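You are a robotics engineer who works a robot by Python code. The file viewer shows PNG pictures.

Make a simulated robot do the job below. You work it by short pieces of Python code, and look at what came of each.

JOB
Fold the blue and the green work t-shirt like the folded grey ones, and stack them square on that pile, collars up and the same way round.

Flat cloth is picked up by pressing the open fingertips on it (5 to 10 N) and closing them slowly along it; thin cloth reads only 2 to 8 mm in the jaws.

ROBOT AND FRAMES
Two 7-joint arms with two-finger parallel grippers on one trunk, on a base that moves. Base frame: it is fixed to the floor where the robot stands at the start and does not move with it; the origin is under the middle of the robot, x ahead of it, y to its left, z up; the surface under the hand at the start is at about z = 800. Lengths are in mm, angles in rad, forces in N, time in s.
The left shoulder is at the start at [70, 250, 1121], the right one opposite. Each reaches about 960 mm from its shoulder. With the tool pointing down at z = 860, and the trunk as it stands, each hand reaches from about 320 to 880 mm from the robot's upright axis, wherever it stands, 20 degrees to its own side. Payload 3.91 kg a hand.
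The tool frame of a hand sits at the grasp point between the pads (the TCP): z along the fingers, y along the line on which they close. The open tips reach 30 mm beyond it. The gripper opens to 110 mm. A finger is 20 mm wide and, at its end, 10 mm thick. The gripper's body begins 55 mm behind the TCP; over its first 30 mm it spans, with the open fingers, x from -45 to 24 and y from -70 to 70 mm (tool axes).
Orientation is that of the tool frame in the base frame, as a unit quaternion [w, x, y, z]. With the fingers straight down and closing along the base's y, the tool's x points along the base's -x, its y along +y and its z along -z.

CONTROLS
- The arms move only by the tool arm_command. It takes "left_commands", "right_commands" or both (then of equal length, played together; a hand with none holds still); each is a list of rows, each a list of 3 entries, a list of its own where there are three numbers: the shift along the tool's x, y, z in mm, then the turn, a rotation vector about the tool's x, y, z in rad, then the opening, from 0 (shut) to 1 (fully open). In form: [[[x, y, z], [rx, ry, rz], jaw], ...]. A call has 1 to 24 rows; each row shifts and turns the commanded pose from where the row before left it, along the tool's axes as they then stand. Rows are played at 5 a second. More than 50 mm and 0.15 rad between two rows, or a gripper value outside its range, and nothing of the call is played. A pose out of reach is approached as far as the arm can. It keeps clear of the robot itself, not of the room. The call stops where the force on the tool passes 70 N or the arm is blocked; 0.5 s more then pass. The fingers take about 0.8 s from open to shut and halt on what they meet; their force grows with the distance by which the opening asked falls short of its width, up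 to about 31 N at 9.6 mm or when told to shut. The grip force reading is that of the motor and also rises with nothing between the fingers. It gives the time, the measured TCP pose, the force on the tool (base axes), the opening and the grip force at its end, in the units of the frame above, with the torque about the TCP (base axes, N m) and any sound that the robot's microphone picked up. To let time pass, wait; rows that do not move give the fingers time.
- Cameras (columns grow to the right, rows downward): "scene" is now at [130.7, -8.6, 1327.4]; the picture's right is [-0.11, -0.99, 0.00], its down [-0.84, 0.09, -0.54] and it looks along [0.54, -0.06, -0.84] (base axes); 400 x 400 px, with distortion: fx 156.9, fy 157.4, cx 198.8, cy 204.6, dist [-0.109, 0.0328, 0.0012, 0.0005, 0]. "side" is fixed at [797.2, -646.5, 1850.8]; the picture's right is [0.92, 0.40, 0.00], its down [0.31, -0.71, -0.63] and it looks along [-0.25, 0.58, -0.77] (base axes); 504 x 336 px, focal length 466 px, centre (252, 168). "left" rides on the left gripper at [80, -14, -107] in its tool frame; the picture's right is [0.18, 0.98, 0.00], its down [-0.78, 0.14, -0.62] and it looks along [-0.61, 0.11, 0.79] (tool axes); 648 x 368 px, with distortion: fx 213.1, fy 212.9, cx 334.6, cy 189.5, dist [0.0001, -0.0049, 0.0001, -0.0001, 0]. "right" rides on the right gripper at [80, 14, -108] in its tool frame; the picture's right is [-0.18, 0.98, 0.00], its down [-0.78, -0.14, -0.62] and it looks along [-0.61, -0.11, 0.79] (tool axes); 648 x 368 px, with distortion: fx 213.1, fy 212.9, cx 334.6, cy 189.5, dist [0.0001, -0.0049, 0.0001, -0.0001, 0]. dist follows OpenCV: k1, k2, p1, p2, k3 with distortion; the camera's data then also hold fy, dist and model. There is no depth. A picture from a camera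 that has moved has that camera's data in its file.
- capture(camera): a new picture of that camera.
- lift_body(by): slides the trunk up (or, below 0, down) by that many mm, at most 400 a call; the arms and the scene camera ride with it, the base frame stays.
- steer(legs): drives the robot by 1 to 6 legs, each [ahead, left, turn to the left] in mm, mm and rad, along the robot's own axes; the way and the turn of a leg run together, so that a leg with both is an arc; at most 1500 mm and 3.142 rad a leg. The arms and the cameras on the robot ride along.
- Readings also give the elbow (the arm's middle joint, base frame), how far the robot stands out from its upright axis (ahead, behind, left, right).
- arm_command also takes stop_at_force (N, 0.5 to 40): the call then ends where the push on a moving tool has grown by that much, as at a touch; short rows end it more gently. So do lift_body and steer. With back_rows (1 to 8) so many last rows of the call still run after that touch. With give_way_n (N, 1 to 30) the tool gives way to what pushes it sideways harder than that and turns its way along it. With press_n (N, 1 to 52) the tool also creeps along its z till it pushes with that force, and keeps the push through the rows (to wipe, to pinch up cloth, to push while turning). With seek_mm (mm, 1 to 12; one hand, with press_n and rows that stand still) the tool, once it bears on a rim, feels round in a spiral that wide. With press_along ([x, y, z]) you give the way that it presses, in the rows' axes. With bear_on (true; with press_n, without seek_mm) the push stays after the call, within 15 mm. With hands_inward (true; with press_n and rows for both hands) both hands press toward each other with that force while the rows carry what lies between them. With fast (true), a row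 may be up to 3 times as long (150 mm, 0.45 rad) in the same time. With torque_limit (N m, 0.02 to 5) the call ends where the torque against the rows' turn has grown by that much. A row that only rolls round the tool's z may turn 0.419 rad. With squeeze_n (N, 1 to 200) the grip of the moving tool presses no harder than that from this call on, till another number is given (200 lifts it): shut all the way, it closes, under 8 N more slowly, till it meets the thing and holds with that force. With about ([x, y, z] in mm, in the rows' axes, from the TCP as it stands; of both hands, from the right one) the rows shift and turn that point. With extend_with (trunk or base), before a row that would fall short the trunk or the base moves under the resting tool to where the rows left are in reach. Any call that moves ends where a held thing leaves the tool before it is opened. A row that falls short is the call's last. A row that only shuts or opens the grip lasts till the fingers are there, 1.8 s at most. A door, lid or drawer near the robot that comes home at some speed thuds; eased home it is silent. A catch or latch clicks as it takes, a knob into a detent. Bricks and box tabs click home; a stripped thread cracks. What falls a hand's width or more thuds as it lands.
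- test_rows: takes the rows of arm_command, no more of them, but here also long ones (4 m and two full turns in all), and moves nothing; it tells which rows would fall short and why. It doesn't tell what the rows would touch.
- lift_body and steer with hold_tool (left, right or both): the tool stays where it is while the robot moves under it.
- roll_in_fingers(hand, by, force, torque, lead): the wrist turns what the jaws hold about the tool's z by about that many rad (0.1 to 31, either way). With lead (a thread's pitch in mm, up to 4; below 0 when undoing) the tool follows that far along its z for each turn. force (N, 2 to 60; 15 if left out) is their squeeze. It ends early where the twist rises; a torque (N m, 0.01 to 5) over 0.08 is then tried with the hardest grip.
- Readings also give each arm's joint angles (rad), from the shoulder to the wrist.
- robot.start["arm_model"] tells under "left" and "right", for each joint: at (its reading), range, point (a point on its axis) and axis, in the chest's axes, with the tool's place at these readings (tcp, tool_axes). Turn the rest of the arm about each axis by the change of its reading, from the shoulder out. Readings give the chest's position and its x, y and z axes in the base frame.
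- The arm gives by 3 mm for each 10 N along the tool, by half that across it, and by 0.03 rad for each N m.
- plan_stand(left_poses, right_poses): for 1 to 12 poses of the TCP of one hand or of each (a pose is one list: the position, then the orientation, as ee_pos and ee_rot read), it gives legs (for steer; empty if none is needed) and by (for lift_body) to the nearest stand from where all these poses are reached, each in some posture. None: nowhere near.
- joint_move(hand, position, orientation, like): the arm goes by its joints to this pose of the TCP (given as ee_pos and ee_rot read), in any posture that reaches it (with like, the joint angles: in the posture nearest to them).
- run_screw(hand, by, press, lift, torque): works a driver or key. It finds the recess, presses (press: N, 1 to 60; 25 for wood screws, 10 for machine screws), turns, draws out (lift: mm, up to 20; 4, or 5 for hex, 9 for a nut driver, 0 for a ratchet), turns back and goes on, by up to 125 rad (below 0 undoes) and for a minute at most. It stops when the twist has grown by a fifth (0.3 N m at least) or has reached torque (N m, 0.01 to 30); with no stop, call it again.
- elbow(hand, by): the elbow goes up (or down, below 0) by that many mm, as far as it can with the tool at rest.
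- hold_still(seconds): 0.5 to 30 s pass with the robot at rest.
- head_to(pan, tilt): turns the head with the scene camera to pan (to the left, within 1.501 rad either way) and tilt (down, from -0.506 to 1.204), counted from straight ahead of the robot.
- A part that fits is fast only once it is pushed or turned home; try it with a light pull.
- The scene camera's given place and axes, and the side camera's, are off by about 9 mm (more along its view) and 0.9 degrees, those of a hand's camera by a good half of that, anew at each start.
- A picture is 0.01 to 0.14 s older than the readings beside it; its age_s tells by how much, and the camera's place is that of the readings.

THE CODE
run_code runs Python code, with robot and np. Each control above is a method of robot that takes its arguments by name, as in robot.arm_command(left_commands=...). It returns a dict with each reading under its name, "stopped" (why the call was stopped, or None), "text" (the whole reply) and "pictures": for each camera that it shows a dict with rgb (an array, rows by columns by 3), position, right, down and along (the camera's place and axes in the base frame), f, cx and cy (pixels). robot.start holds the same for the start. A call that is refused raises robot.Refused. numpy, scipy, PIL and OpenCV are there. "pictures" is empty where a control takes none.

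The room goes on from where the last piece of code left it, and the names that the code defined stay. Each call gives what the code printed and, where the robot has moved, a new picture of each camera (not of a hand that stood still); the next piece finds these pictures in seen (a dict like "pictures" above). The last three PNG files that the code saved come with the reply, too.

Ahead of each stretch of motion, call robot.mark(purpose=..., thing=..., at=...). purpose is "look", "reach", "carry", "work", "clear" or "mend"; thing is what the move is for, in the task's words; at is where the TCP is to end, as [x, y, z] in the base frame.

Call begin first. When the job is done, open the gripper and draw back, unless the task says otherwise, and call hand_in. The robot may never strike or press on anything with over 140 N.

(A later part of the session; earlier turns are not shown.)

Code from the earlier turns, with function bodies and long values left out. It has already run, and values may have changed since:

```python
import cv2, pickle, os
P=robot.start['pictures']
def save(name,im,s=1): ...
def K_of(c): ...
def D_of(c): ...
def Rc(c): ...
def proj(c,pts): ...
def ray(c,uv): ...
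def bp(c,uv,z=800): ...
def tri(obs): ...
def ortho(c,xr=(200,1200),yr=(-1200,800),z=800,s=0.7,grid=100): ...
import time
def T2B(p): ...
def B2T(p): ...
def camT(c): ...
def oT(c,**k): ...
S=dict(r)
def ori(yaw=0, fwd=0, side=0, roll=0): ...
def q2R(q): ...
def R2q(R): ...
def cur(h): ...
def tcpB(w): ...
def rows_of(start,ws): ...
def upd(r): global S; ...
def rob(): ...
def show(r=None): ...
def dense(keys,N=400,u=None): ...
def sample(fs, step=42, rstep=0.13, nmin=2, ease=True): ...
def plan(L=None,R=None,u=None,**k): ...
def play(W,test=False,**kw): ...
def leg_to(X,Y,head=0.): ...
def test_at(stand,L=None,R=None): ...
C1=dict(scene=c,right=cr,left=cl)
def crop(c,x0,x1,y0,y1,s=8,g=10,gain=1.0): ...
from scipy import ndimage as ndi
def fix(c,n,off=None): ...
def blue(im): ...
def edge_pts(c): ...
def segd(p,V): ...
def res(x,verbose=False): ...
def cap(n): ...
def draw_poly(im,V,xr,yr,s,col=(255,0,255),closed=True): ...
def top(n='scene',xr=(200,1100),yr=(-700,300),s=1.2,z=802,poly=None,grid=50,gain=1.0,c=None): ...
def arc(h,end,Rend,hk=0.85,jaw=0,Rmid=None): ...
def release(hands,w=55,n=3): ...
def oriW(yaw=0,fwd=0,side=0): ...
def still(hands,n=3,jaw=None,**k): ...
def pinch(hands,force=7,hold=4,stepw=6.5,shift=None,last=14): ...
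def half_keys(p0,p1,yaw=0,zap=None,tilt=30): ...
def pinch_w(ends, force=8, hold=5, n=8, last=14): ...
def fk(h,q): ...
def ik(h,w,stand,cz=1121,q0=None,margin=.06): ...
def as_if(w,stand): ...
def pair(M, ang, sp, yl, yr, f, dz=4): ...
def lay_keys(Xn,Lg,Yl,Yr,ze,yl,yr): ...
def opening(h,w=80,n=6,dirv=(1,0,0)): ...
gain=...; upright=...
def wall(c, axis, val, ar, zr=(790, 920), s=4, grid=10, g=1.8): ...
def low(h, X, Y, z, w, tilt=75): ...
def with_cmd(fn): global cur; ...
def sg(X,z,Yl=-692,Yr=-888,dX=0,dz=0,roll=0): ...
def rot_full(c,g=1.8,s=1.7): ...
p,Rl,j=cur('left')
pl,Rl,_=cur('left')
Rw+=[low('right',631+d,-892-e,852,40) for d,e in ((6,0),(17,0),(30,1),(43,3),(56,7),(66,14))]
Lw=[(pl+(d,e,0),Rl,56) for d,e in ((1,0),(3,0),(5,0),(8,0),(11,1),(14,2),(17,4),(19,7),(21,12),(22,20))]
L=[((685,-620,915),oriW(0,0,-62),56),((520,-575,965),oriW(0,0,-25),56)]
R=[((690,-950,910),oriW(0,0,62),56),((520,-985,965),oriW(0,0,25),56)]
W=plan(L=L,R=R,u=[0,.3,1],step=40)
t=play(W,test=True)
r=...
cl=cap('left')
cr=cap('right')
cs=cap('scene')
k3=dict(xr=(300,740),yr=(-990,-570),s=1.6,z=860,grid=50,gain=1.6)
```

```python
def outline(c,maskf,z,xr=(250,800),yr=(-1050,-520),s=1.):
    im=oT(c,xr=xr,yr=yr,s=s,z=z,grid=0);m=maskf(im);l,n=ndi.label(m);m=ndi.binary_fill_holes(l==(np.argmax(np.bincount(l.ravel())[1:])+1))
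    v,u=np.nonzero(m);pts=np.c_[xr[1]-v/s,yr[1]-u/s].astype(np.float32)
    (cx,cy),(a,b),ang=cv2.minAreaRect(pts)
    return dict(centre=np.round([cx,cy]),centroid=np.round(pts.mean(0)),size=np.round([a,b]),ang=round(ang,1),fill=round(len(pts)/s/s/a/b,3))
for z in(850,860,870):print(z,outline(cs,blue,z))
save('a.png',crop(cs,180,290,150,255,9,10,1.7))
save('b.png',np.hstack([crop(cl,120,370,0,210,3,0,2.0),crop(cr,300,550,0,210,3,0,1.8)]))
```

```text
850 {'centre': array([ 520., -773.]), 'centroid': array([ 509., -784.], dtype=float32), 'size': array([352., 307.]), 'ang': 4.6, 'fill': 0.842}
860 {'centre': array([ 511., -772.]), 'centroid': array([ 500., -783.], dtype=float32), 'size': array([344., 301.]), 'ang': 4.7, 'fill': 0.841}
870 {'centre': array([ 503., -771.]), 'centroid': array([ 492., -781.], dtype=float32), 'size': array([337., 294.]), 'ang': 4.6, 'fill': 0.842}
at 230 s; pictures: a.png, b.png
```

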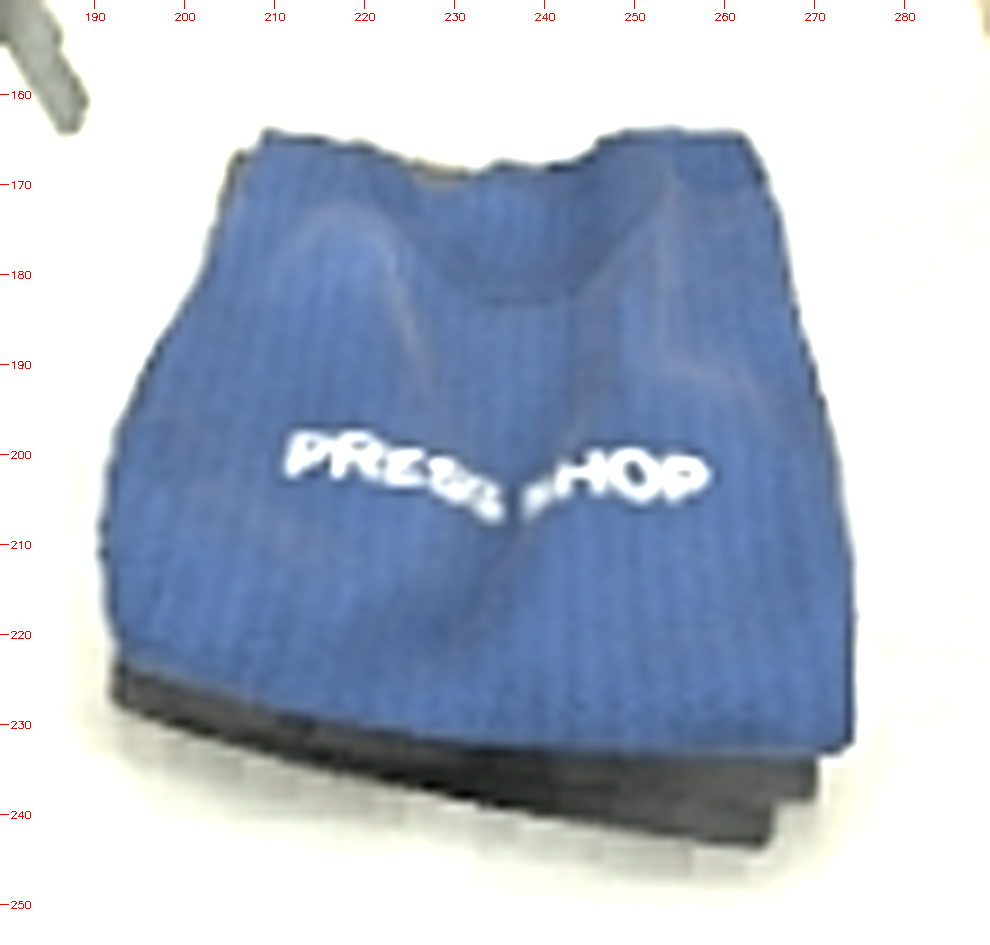

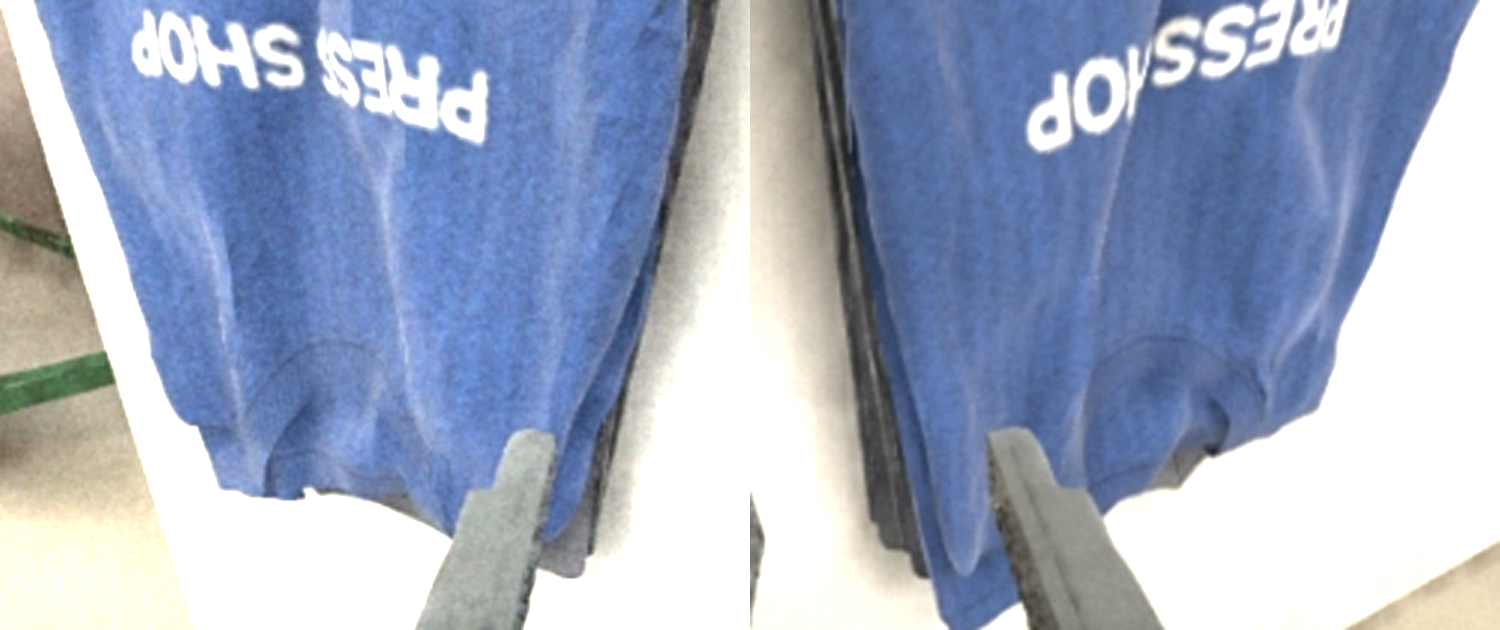

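```python
sd=cap('side')
save('a.png',np.hstack([crop(P['left'],360,520,80,230,5,20,2.3),crop(sd,285,389,70,167,750/97,20,2.0)[:750]]))
save('b.png',np.hstack([crop(C1['left'],495,648,110,250,5,20,2.3),crop(P['scene'],55,135,140,220,8.75,20,2.0)]))
print('hub',B2T(bp(sd,(335,33),330)),'tyre foot',B2T(bp(sd,(365,76),0)),'bumper',B2T(bp(sd,(475,70),450)))
print('heap top',tri([(camT(sd),(345,87)),(camT(fix(P['scene'],'scene')),(70,168))]))
```

```text
hub [ 154.39418285 1583.65017746  330.        ] tyre foot [ 339.37497105 1729.94970312    0.        ] bumper [ 897.11788513 1476.31761309  450.        ]
heap top (array([564.16656749, 527.4688691 , 910.66930559]), [0.2, 0.2])
at 230 s; pictures: a.png, b.png
```

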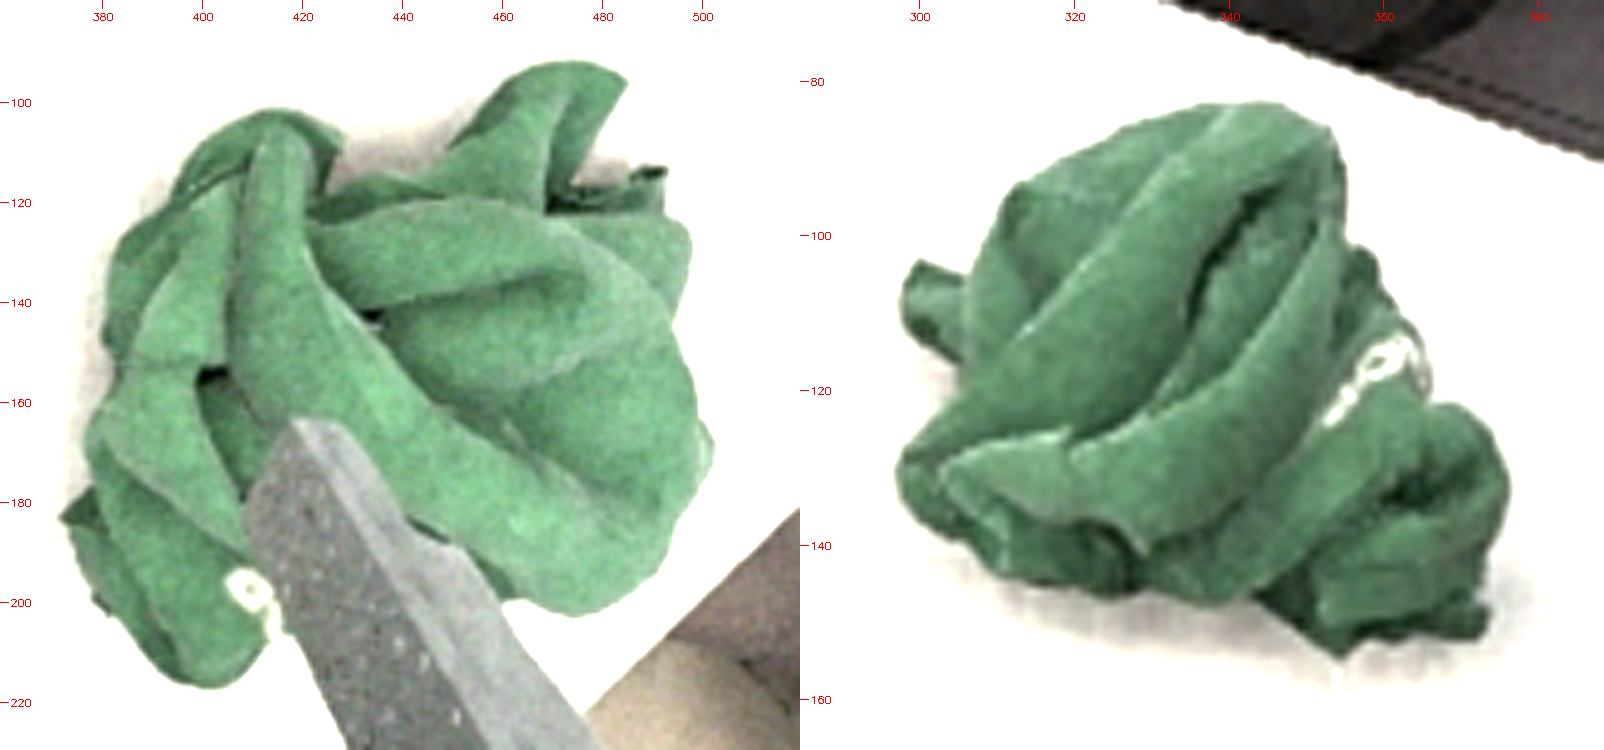

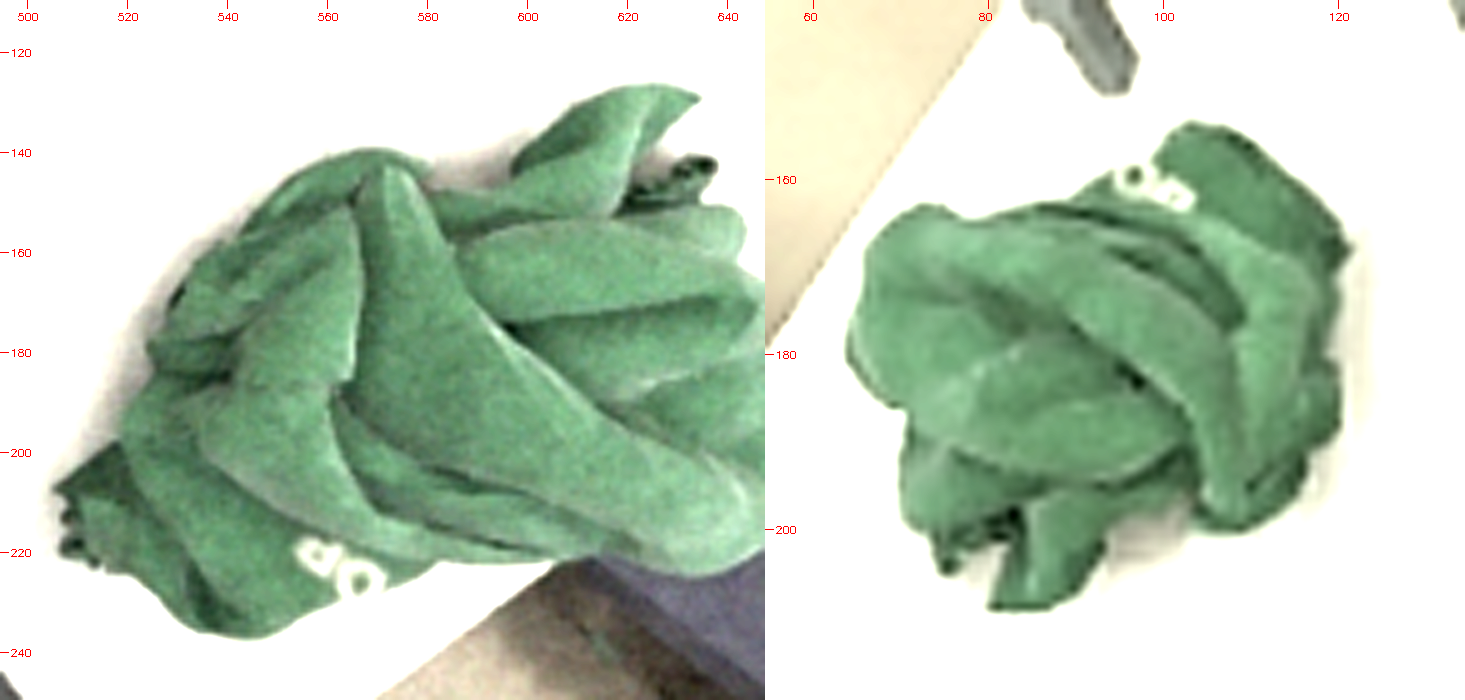

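```python
robot.mark(purpose="reach",thing="green t-shirt",at=tcpB(((450,490,830),oriW(0),70)))
GS=np.array([-20,230,0.])
wl=as_if(((450,480,960),oriW(0),70),GS);wr=as_if(((520,120,1000),oriW(0,0,25),70),GS)
W=plan(L=[wl],R=[wr],step=45);t=play(W,test=True)
if 'short' not in t['text']:
    r=play(W)
    r=upd(robot.steer(legs=[leg_to(*GS)]));show(r)
cl=cap('left');cr=cap('right');cs=cap('scene');sd=cap('side')
save('a.png',crop(cl,150,520,30,260,4,20,2.3))
save('b.png',crop(cr,300,648,30,260,4,20,2.1))
```

```text
7 rows: every row is in reach
left tip [449.6 482.4 958.8] z-axis [ 0. -0. -1.] w 68.5 gf 0.1 F [0.5, -0.3, 0.3]
right tip [ 519.6  122.2 1000.4] z-axis [-0.    0.42 -0.91] w 69.9 gf 0.0 F [0.4, -0.3, -0.2]
t 237.2 stopped None robot [-23.525 232.128   0.   ] chest z 1119.2
at 237 s; pictures: scene, right, left, side, a.png, b.png
```

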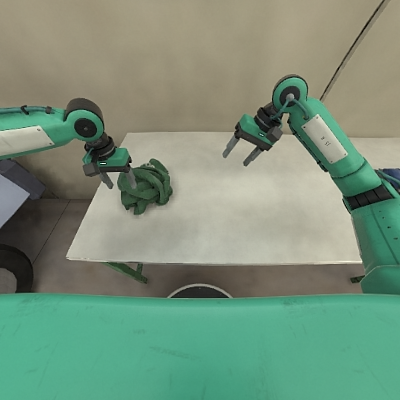

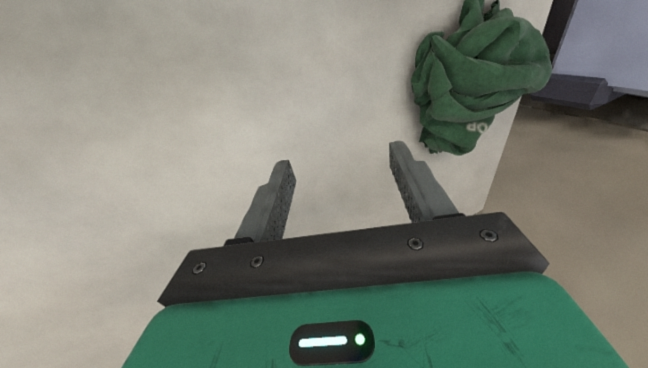

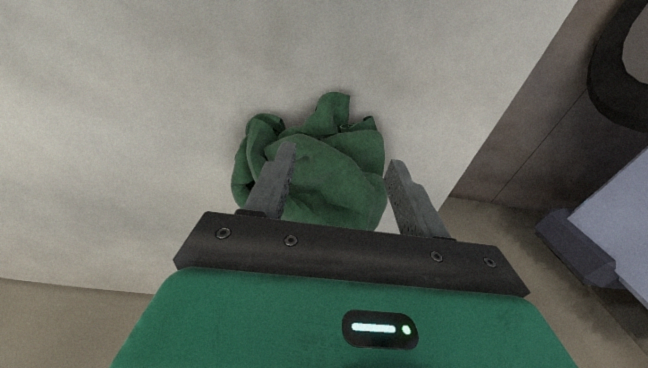

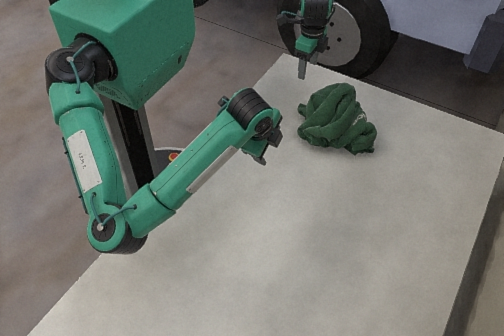

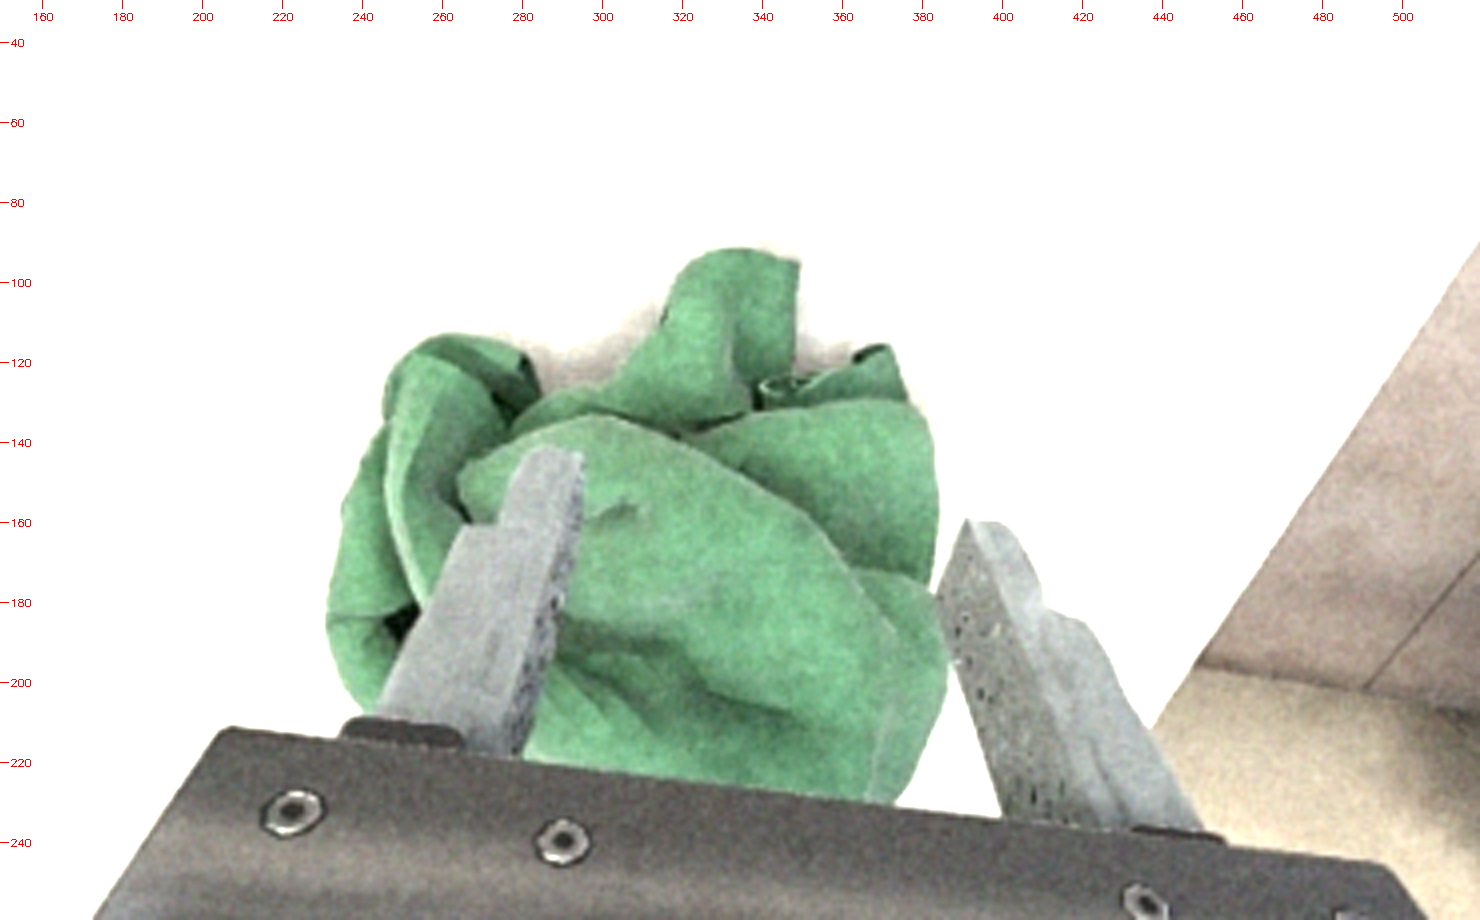

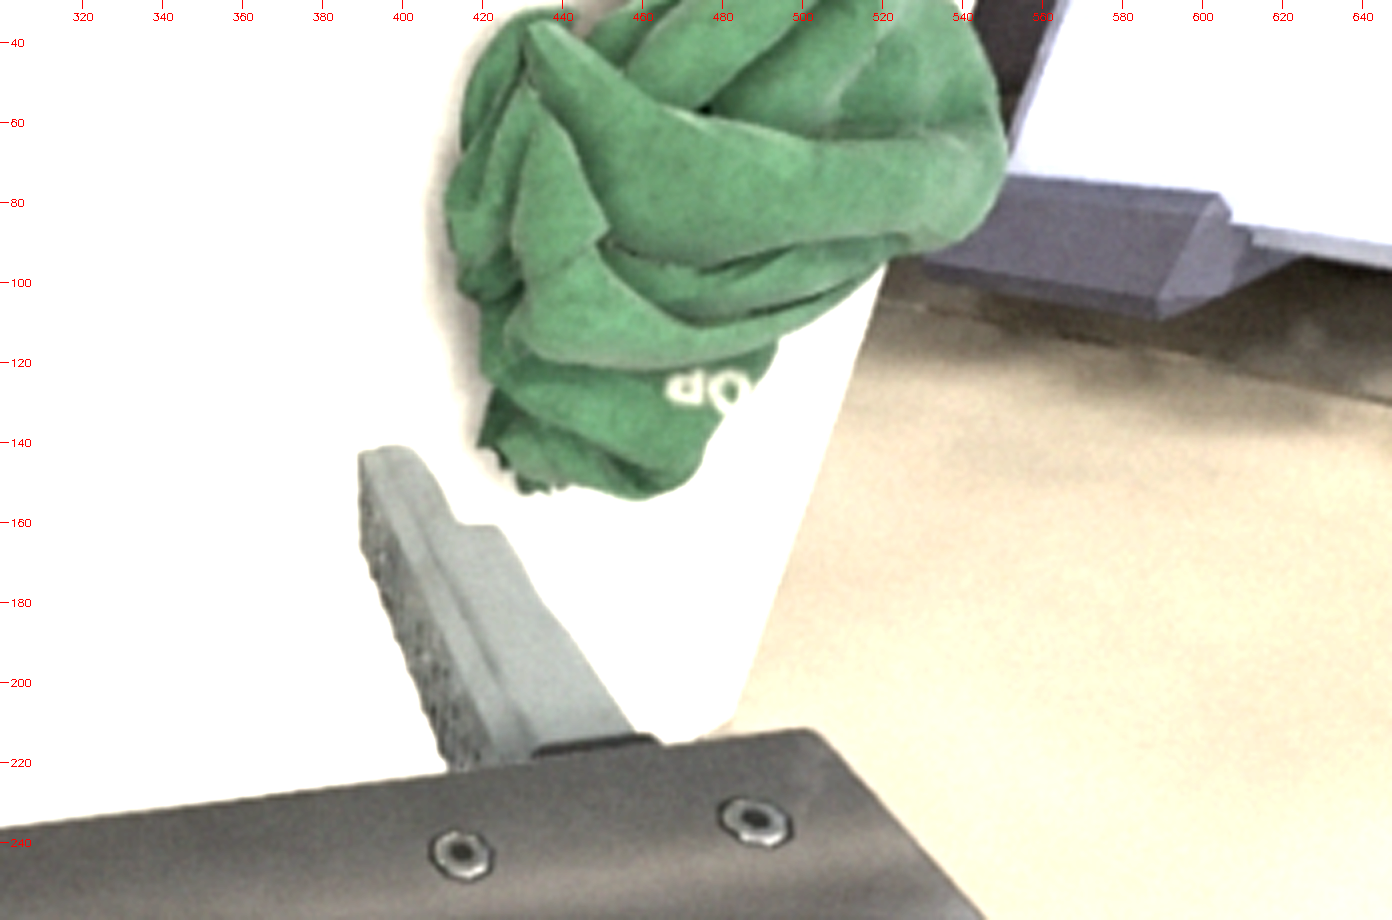

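```python
def capn(n,k=6):
    cs_=[cap(n) for _ in range(k)];d=dict(cs_[-1]);d['f32']=np.mean([c['rgb'].astype(np.float32) for c in cs_],0);d['rgb']=np.round(d['f32']).astype(np.uint8);return d
def zoom(c,x0,x1,y0,y1,s=6,lo=15,hi=120,g=20):
    f=c.get('f32',c['rgb'].astype(np.float32))[y0:y1,x0:x1]
    f=cv2.resize(f,None,fx=s,fy=s,interpolation=cv2.INTER_CUBIC)
    im=np.ascontiguousarray((np.clip((f-lo)/(hi-lo),0,1)**0.85*255).astype(np.uint8))
    if g:
        for x in range((x0//g+1)*g,x1,g):
            u=int((x-x0+.5)*s);cv2.line(im,(u,0),(u,8),(255,0,0),1);cv2.putText(im,str(x),(u-10,20),0,.4,(255,0,0),1)
        for y in range((y0//g+1)*g,y1,g):
            v=int((y-y0+.5)*s);cv2.line(im,(0,v),(8,v),(255,0,0),1);cv2.putText(im,str(y),(10,v+4),0,.4,(255,0,0),1)
    return im
t0=time.time();cl=capn('left');cr=capn('right');print(time.time()-t0)
save('a.png',zoom(cl,230,400,80,190,8,15,110))
save('b.png',zoom(cr,400,560,0,160,7,15,125))
save('c.png',top(c=cl,xr=(380,600),yr=(380,600),s=4,z=808,grid=20,gain=2.0))
```

```text
4.26078200340271
at 237 s; pictures: a.png, b.png, c.png
```

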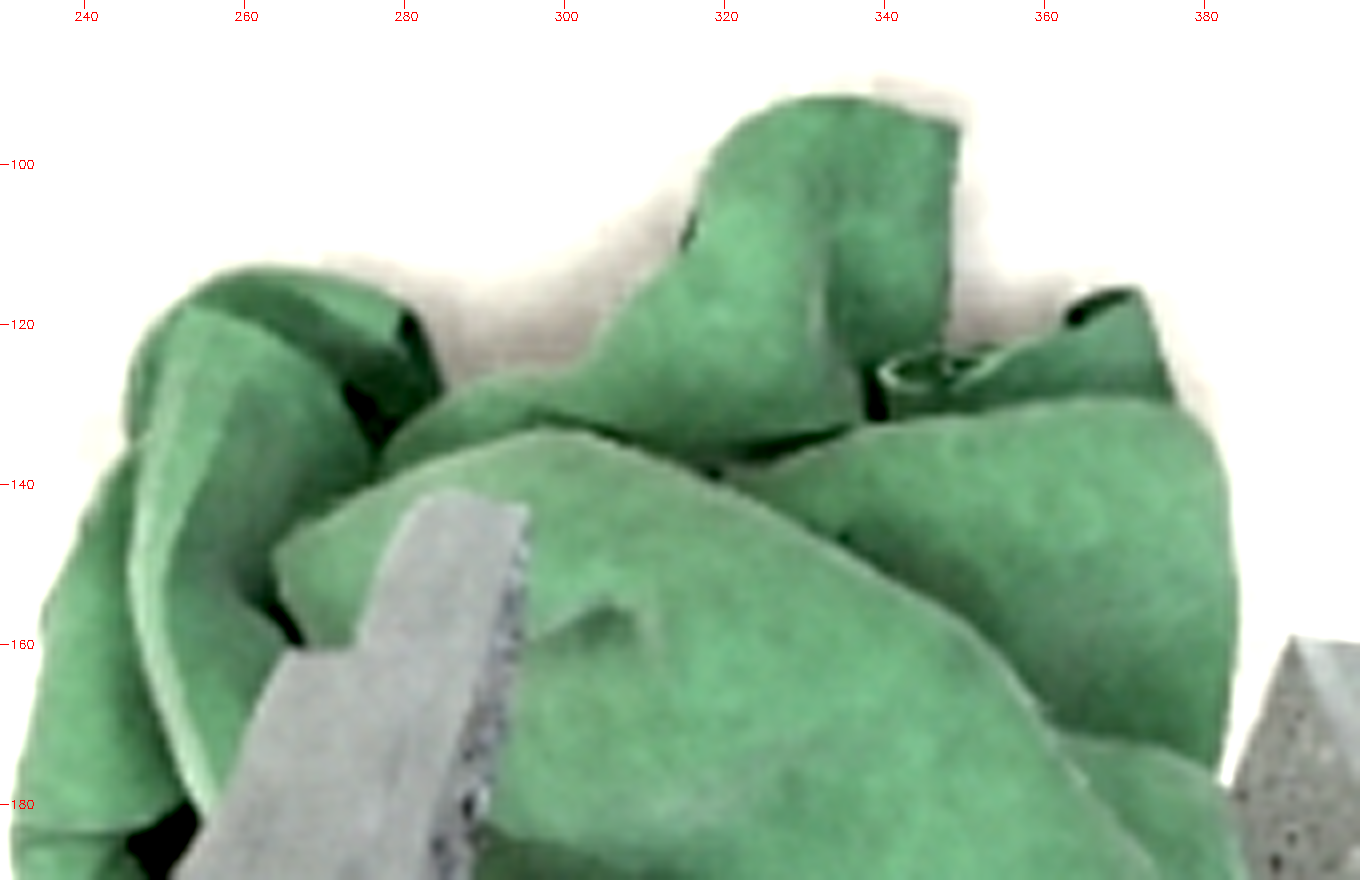

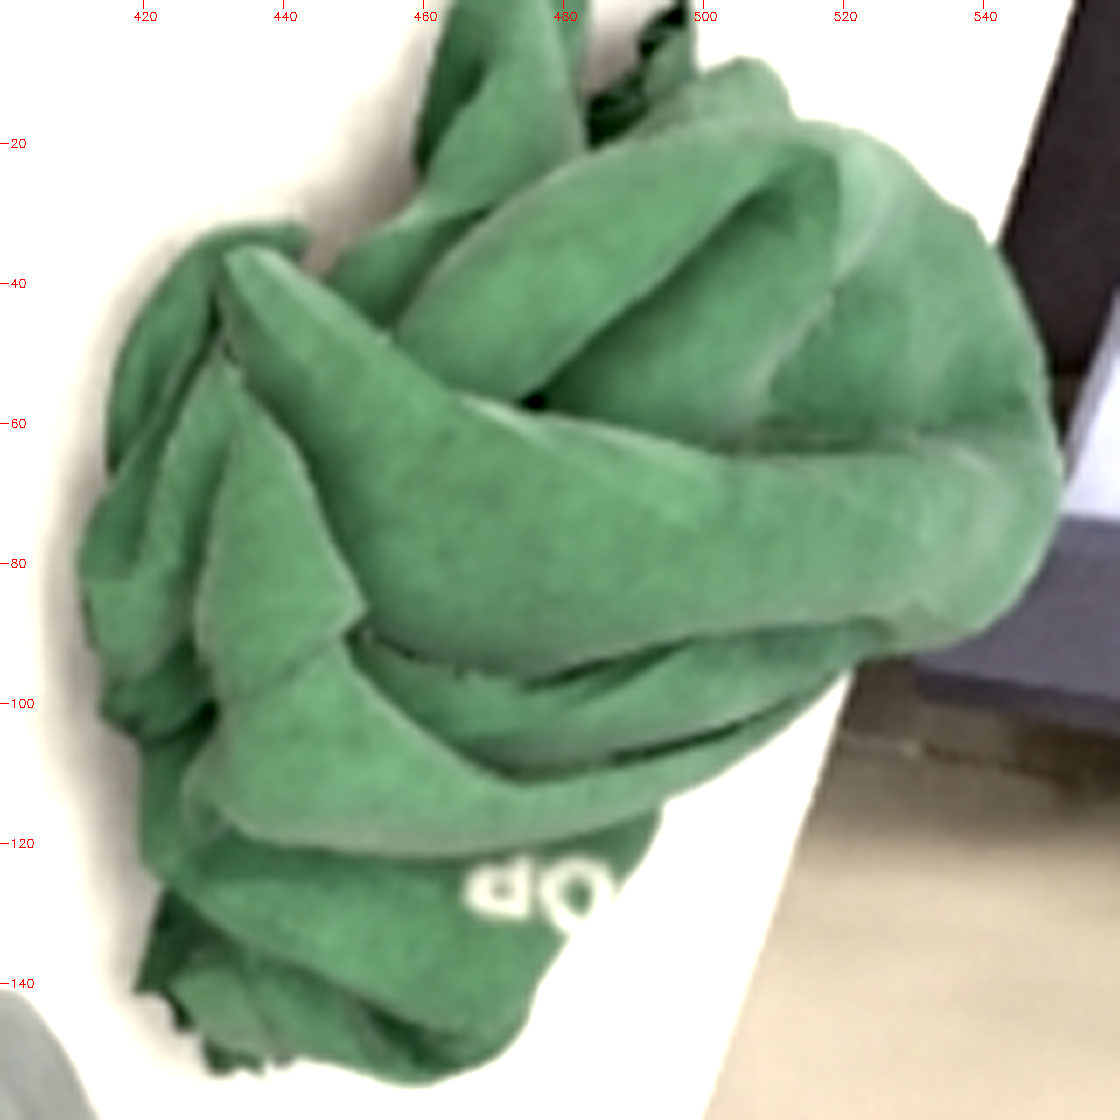

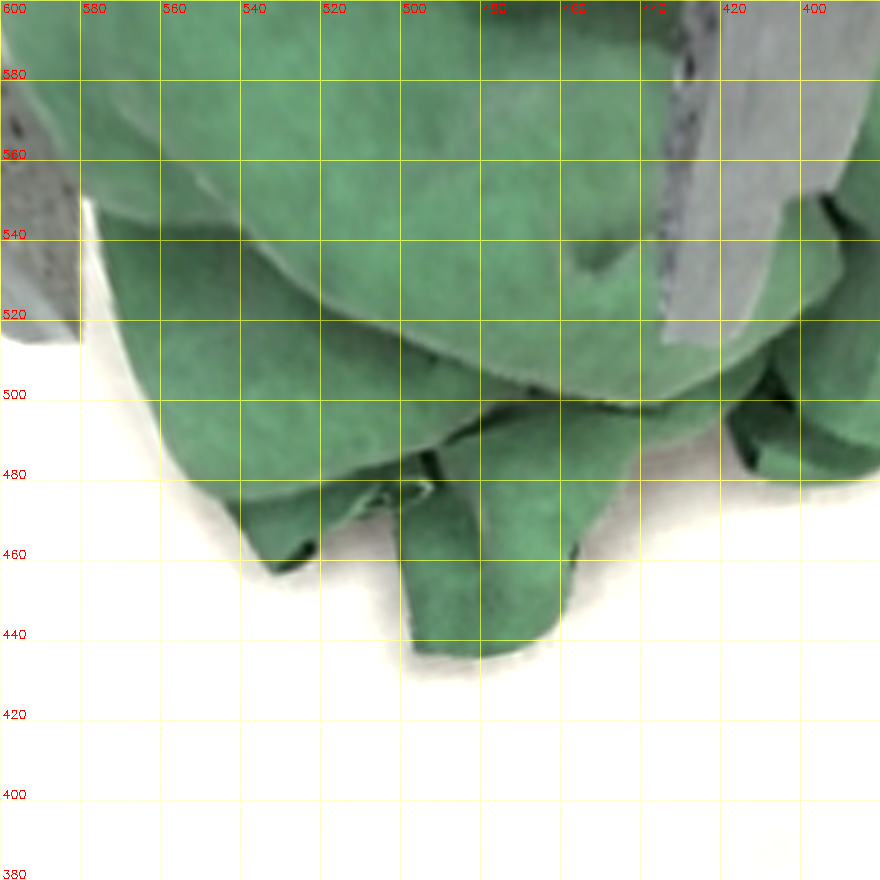

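```python
cs=capn('scene',4);cd=capn('side',4);cl=capn('left',4)
save('a.png',np.hstack([top(c=cs,xr=(300,850),yr=(200,720),s=1.3,z=830,gain=1.3),top(c=cd,xr=(300,850),yr=(200,720),s=1.3,z=830,gain=1.3)]))
save('b.png',gain(cl['rgb'],1.3),2)
save('c.png',np.hstack([cv2.resize(cs['rgb'],(672,672)),cv2.resize(cd['rgb'],(1008,672))]))
```

```text
at 237 s; pictures: a.png, b.png, c.png
```

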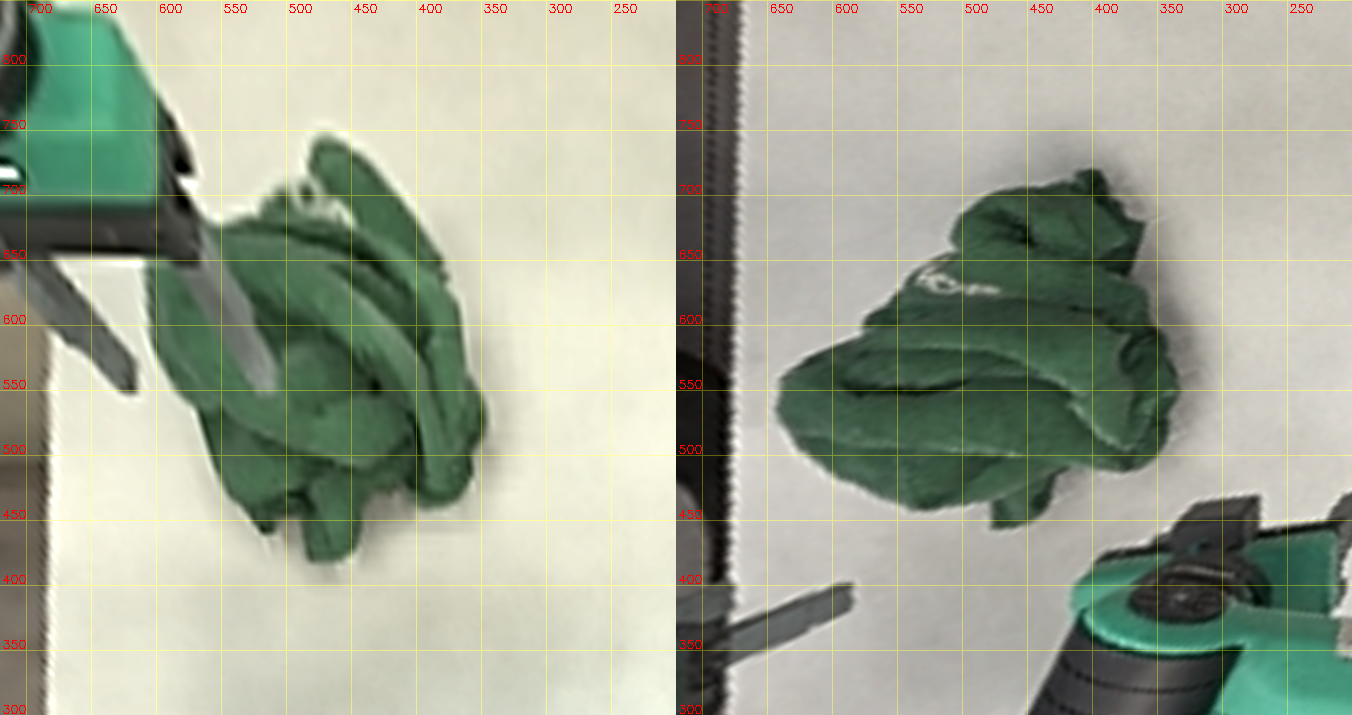

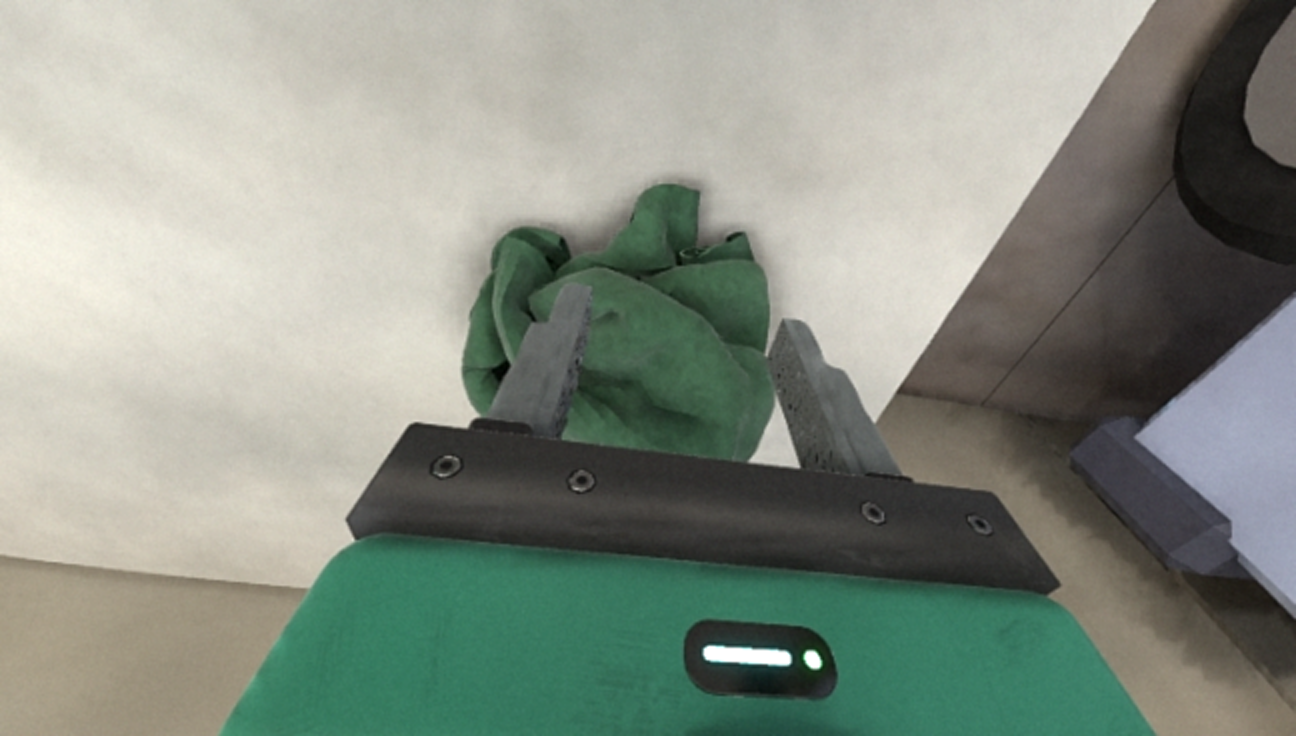

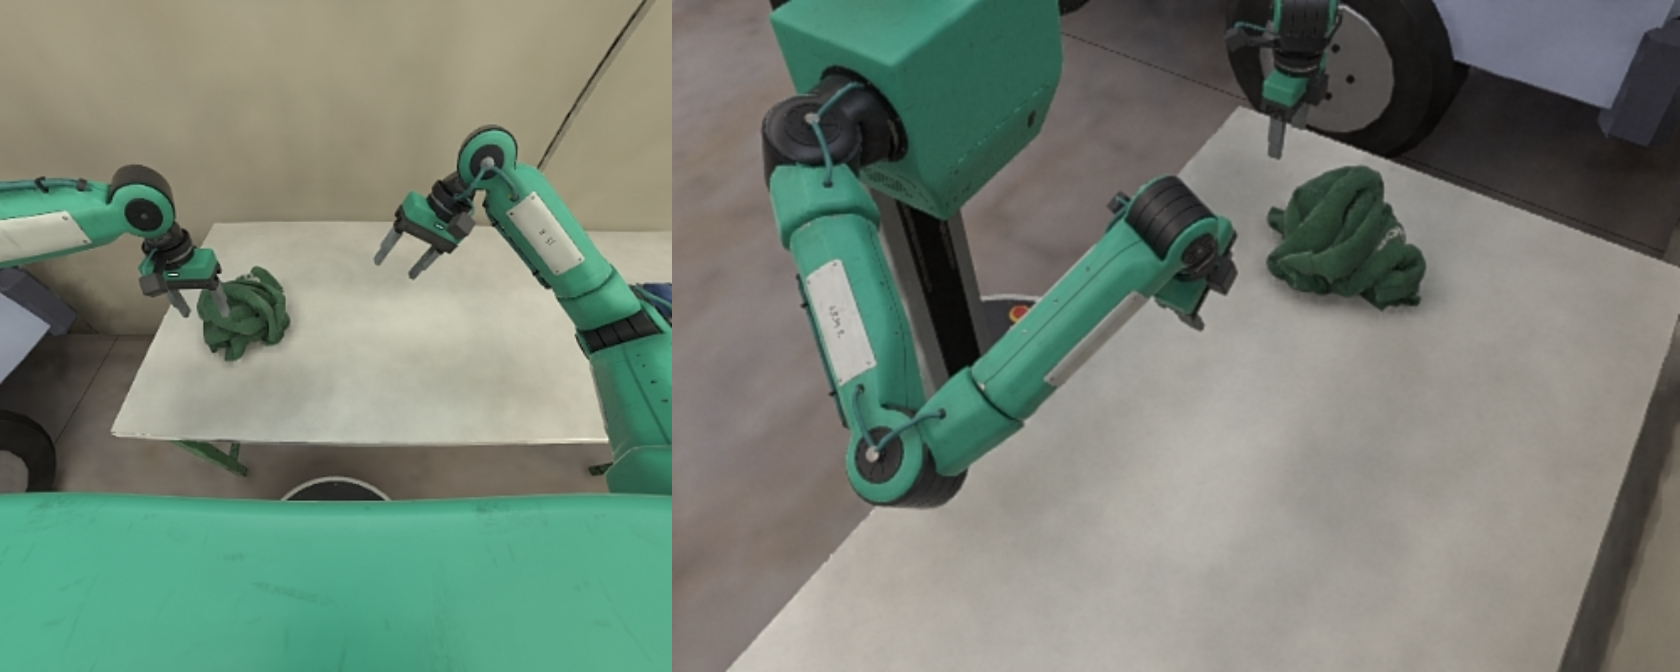

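```python
show()
w=((445,481,862),oriW(0,0,0),64)
robot.mark(purpose='reach',thing='green t-shirt',at=tcpB(((445,481,805),oriW(0,0,0),64)))
r=play(plan(L=[w]));show(r)
cl2=capn('left',4)
save('a.png',zoom(cl2,200,480,60,260,s=5,lo=10,hi=170))
save('b.png',top(c=cl2,xr=(390,560),yr=(400,580),s=5,z=806,grid=10,gain=1.4))
```

```text
left tip [449.6 482.4 958.8] z-axis [ 0. -0. -1.] w 68.5 gf 0.1 F [0.5, -0.3, 0.3]
right tip [ 519.6  122.2 1000.4] z-axis [-0.    0.42 -0.91] w 69.9 gf 0.0 F [0.4, -0.3, -0.2]
t 237.2 stopped None robot [-23.525 232.128   0.   ] chest z 1119.2
left tip [444.8 479.9 862.1] z-axis [-0. -0. -1.] w 64.4 gf 0.1 F [0.4, -0.3, 0.4]
right tip [ 519.4  121.9 1000.5] z-axis [-0.    0.42 -0.91] w 69.9 gf 0.1 F [0.2, -0.2, -0.2]
t 239.1 stopped None robot [-23.525 232.128   0.   ] chest z 1120.0
at 239 s; pictures: scene, left, side, a.png, b.png
```

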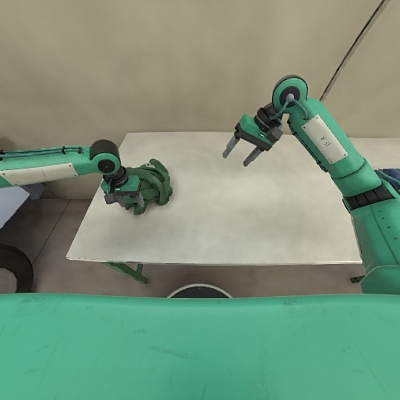

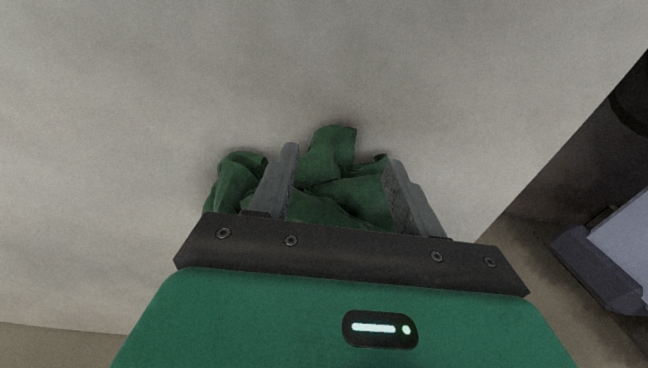

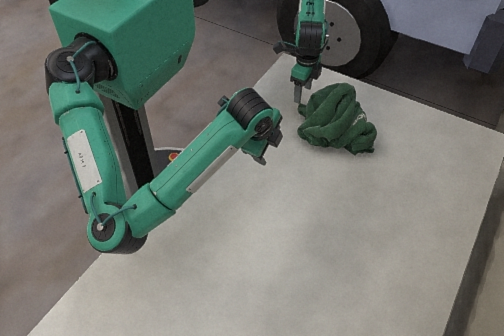

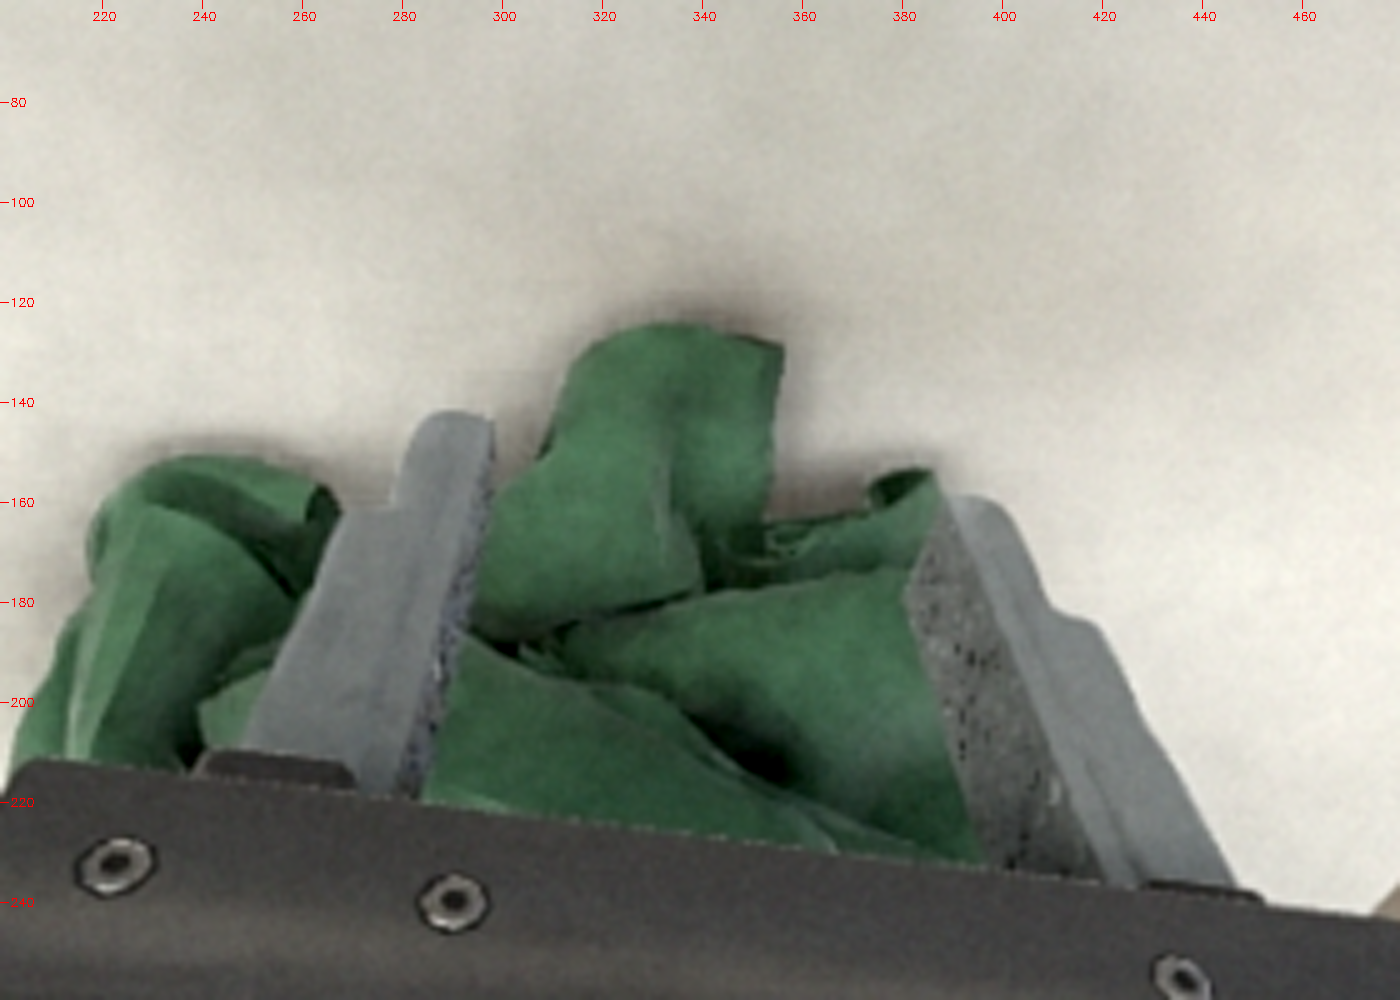

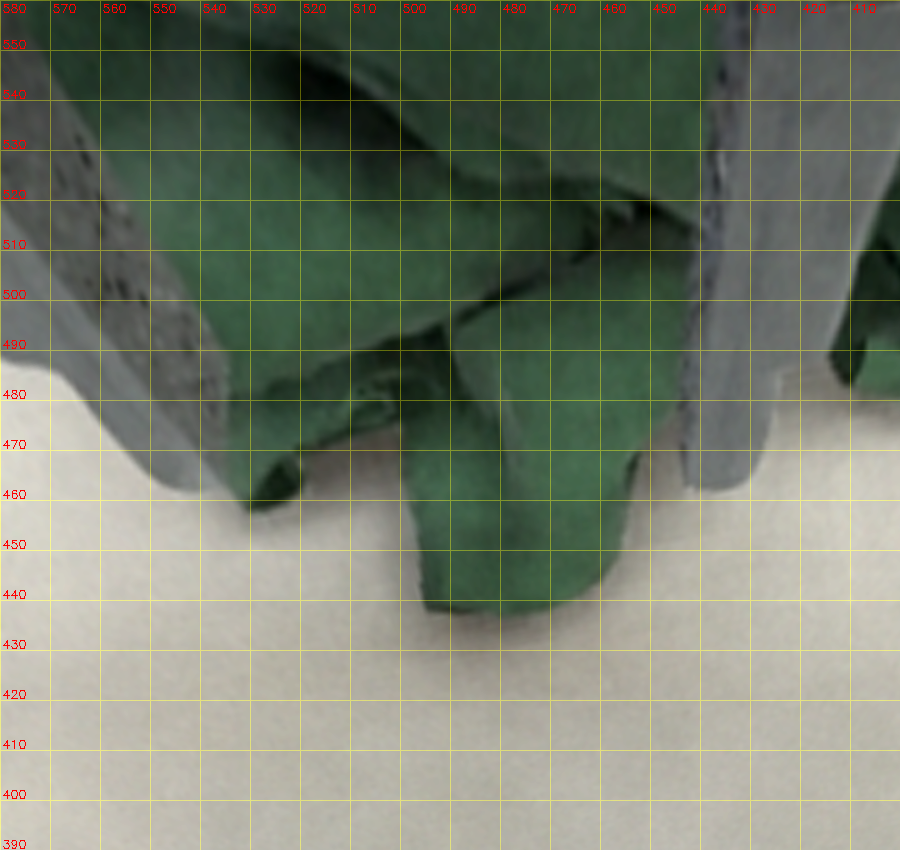

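```python
w=((449,477,808),oriW(0,0,0),60)
r=play(plan(L=[w]));show(r)
r=pinch(['left'],force=5,hold=2,stepw=10);show(r)
```

```text
left tip [449.3 477.4 808.9] z-axis [ 0.  0. -1.] w 61.5 gf 0.1 F [0.6, -0.2, 0.4]
right tip [ 519.4  122.1 1000.6] z-axis [-0.    0.42 -0.91] w 69.9 gf 0.0 F [0.2, -0.2, -0.1]
t 240.1 stopped None robot [-23.525 232.128   0.   ] chest z 1120.0
left tip [449.3 476.4 803. ] z-axis [ 0.01  0.   -1.  ] w 4.8 gf 31.3 F [0.0, -2.9, 4.8]
right tip [ 519.4  121.5 1000.6] z-axis [-0.    0.42 -0.91] w 69.9 gf 0.1 F [0.3, -0.2, 0.0]
t 243.9 stopped None robot [-23.525 232.128   0.   ] chest z 1120.0
at 244 s; pictures: scene, left, side
```

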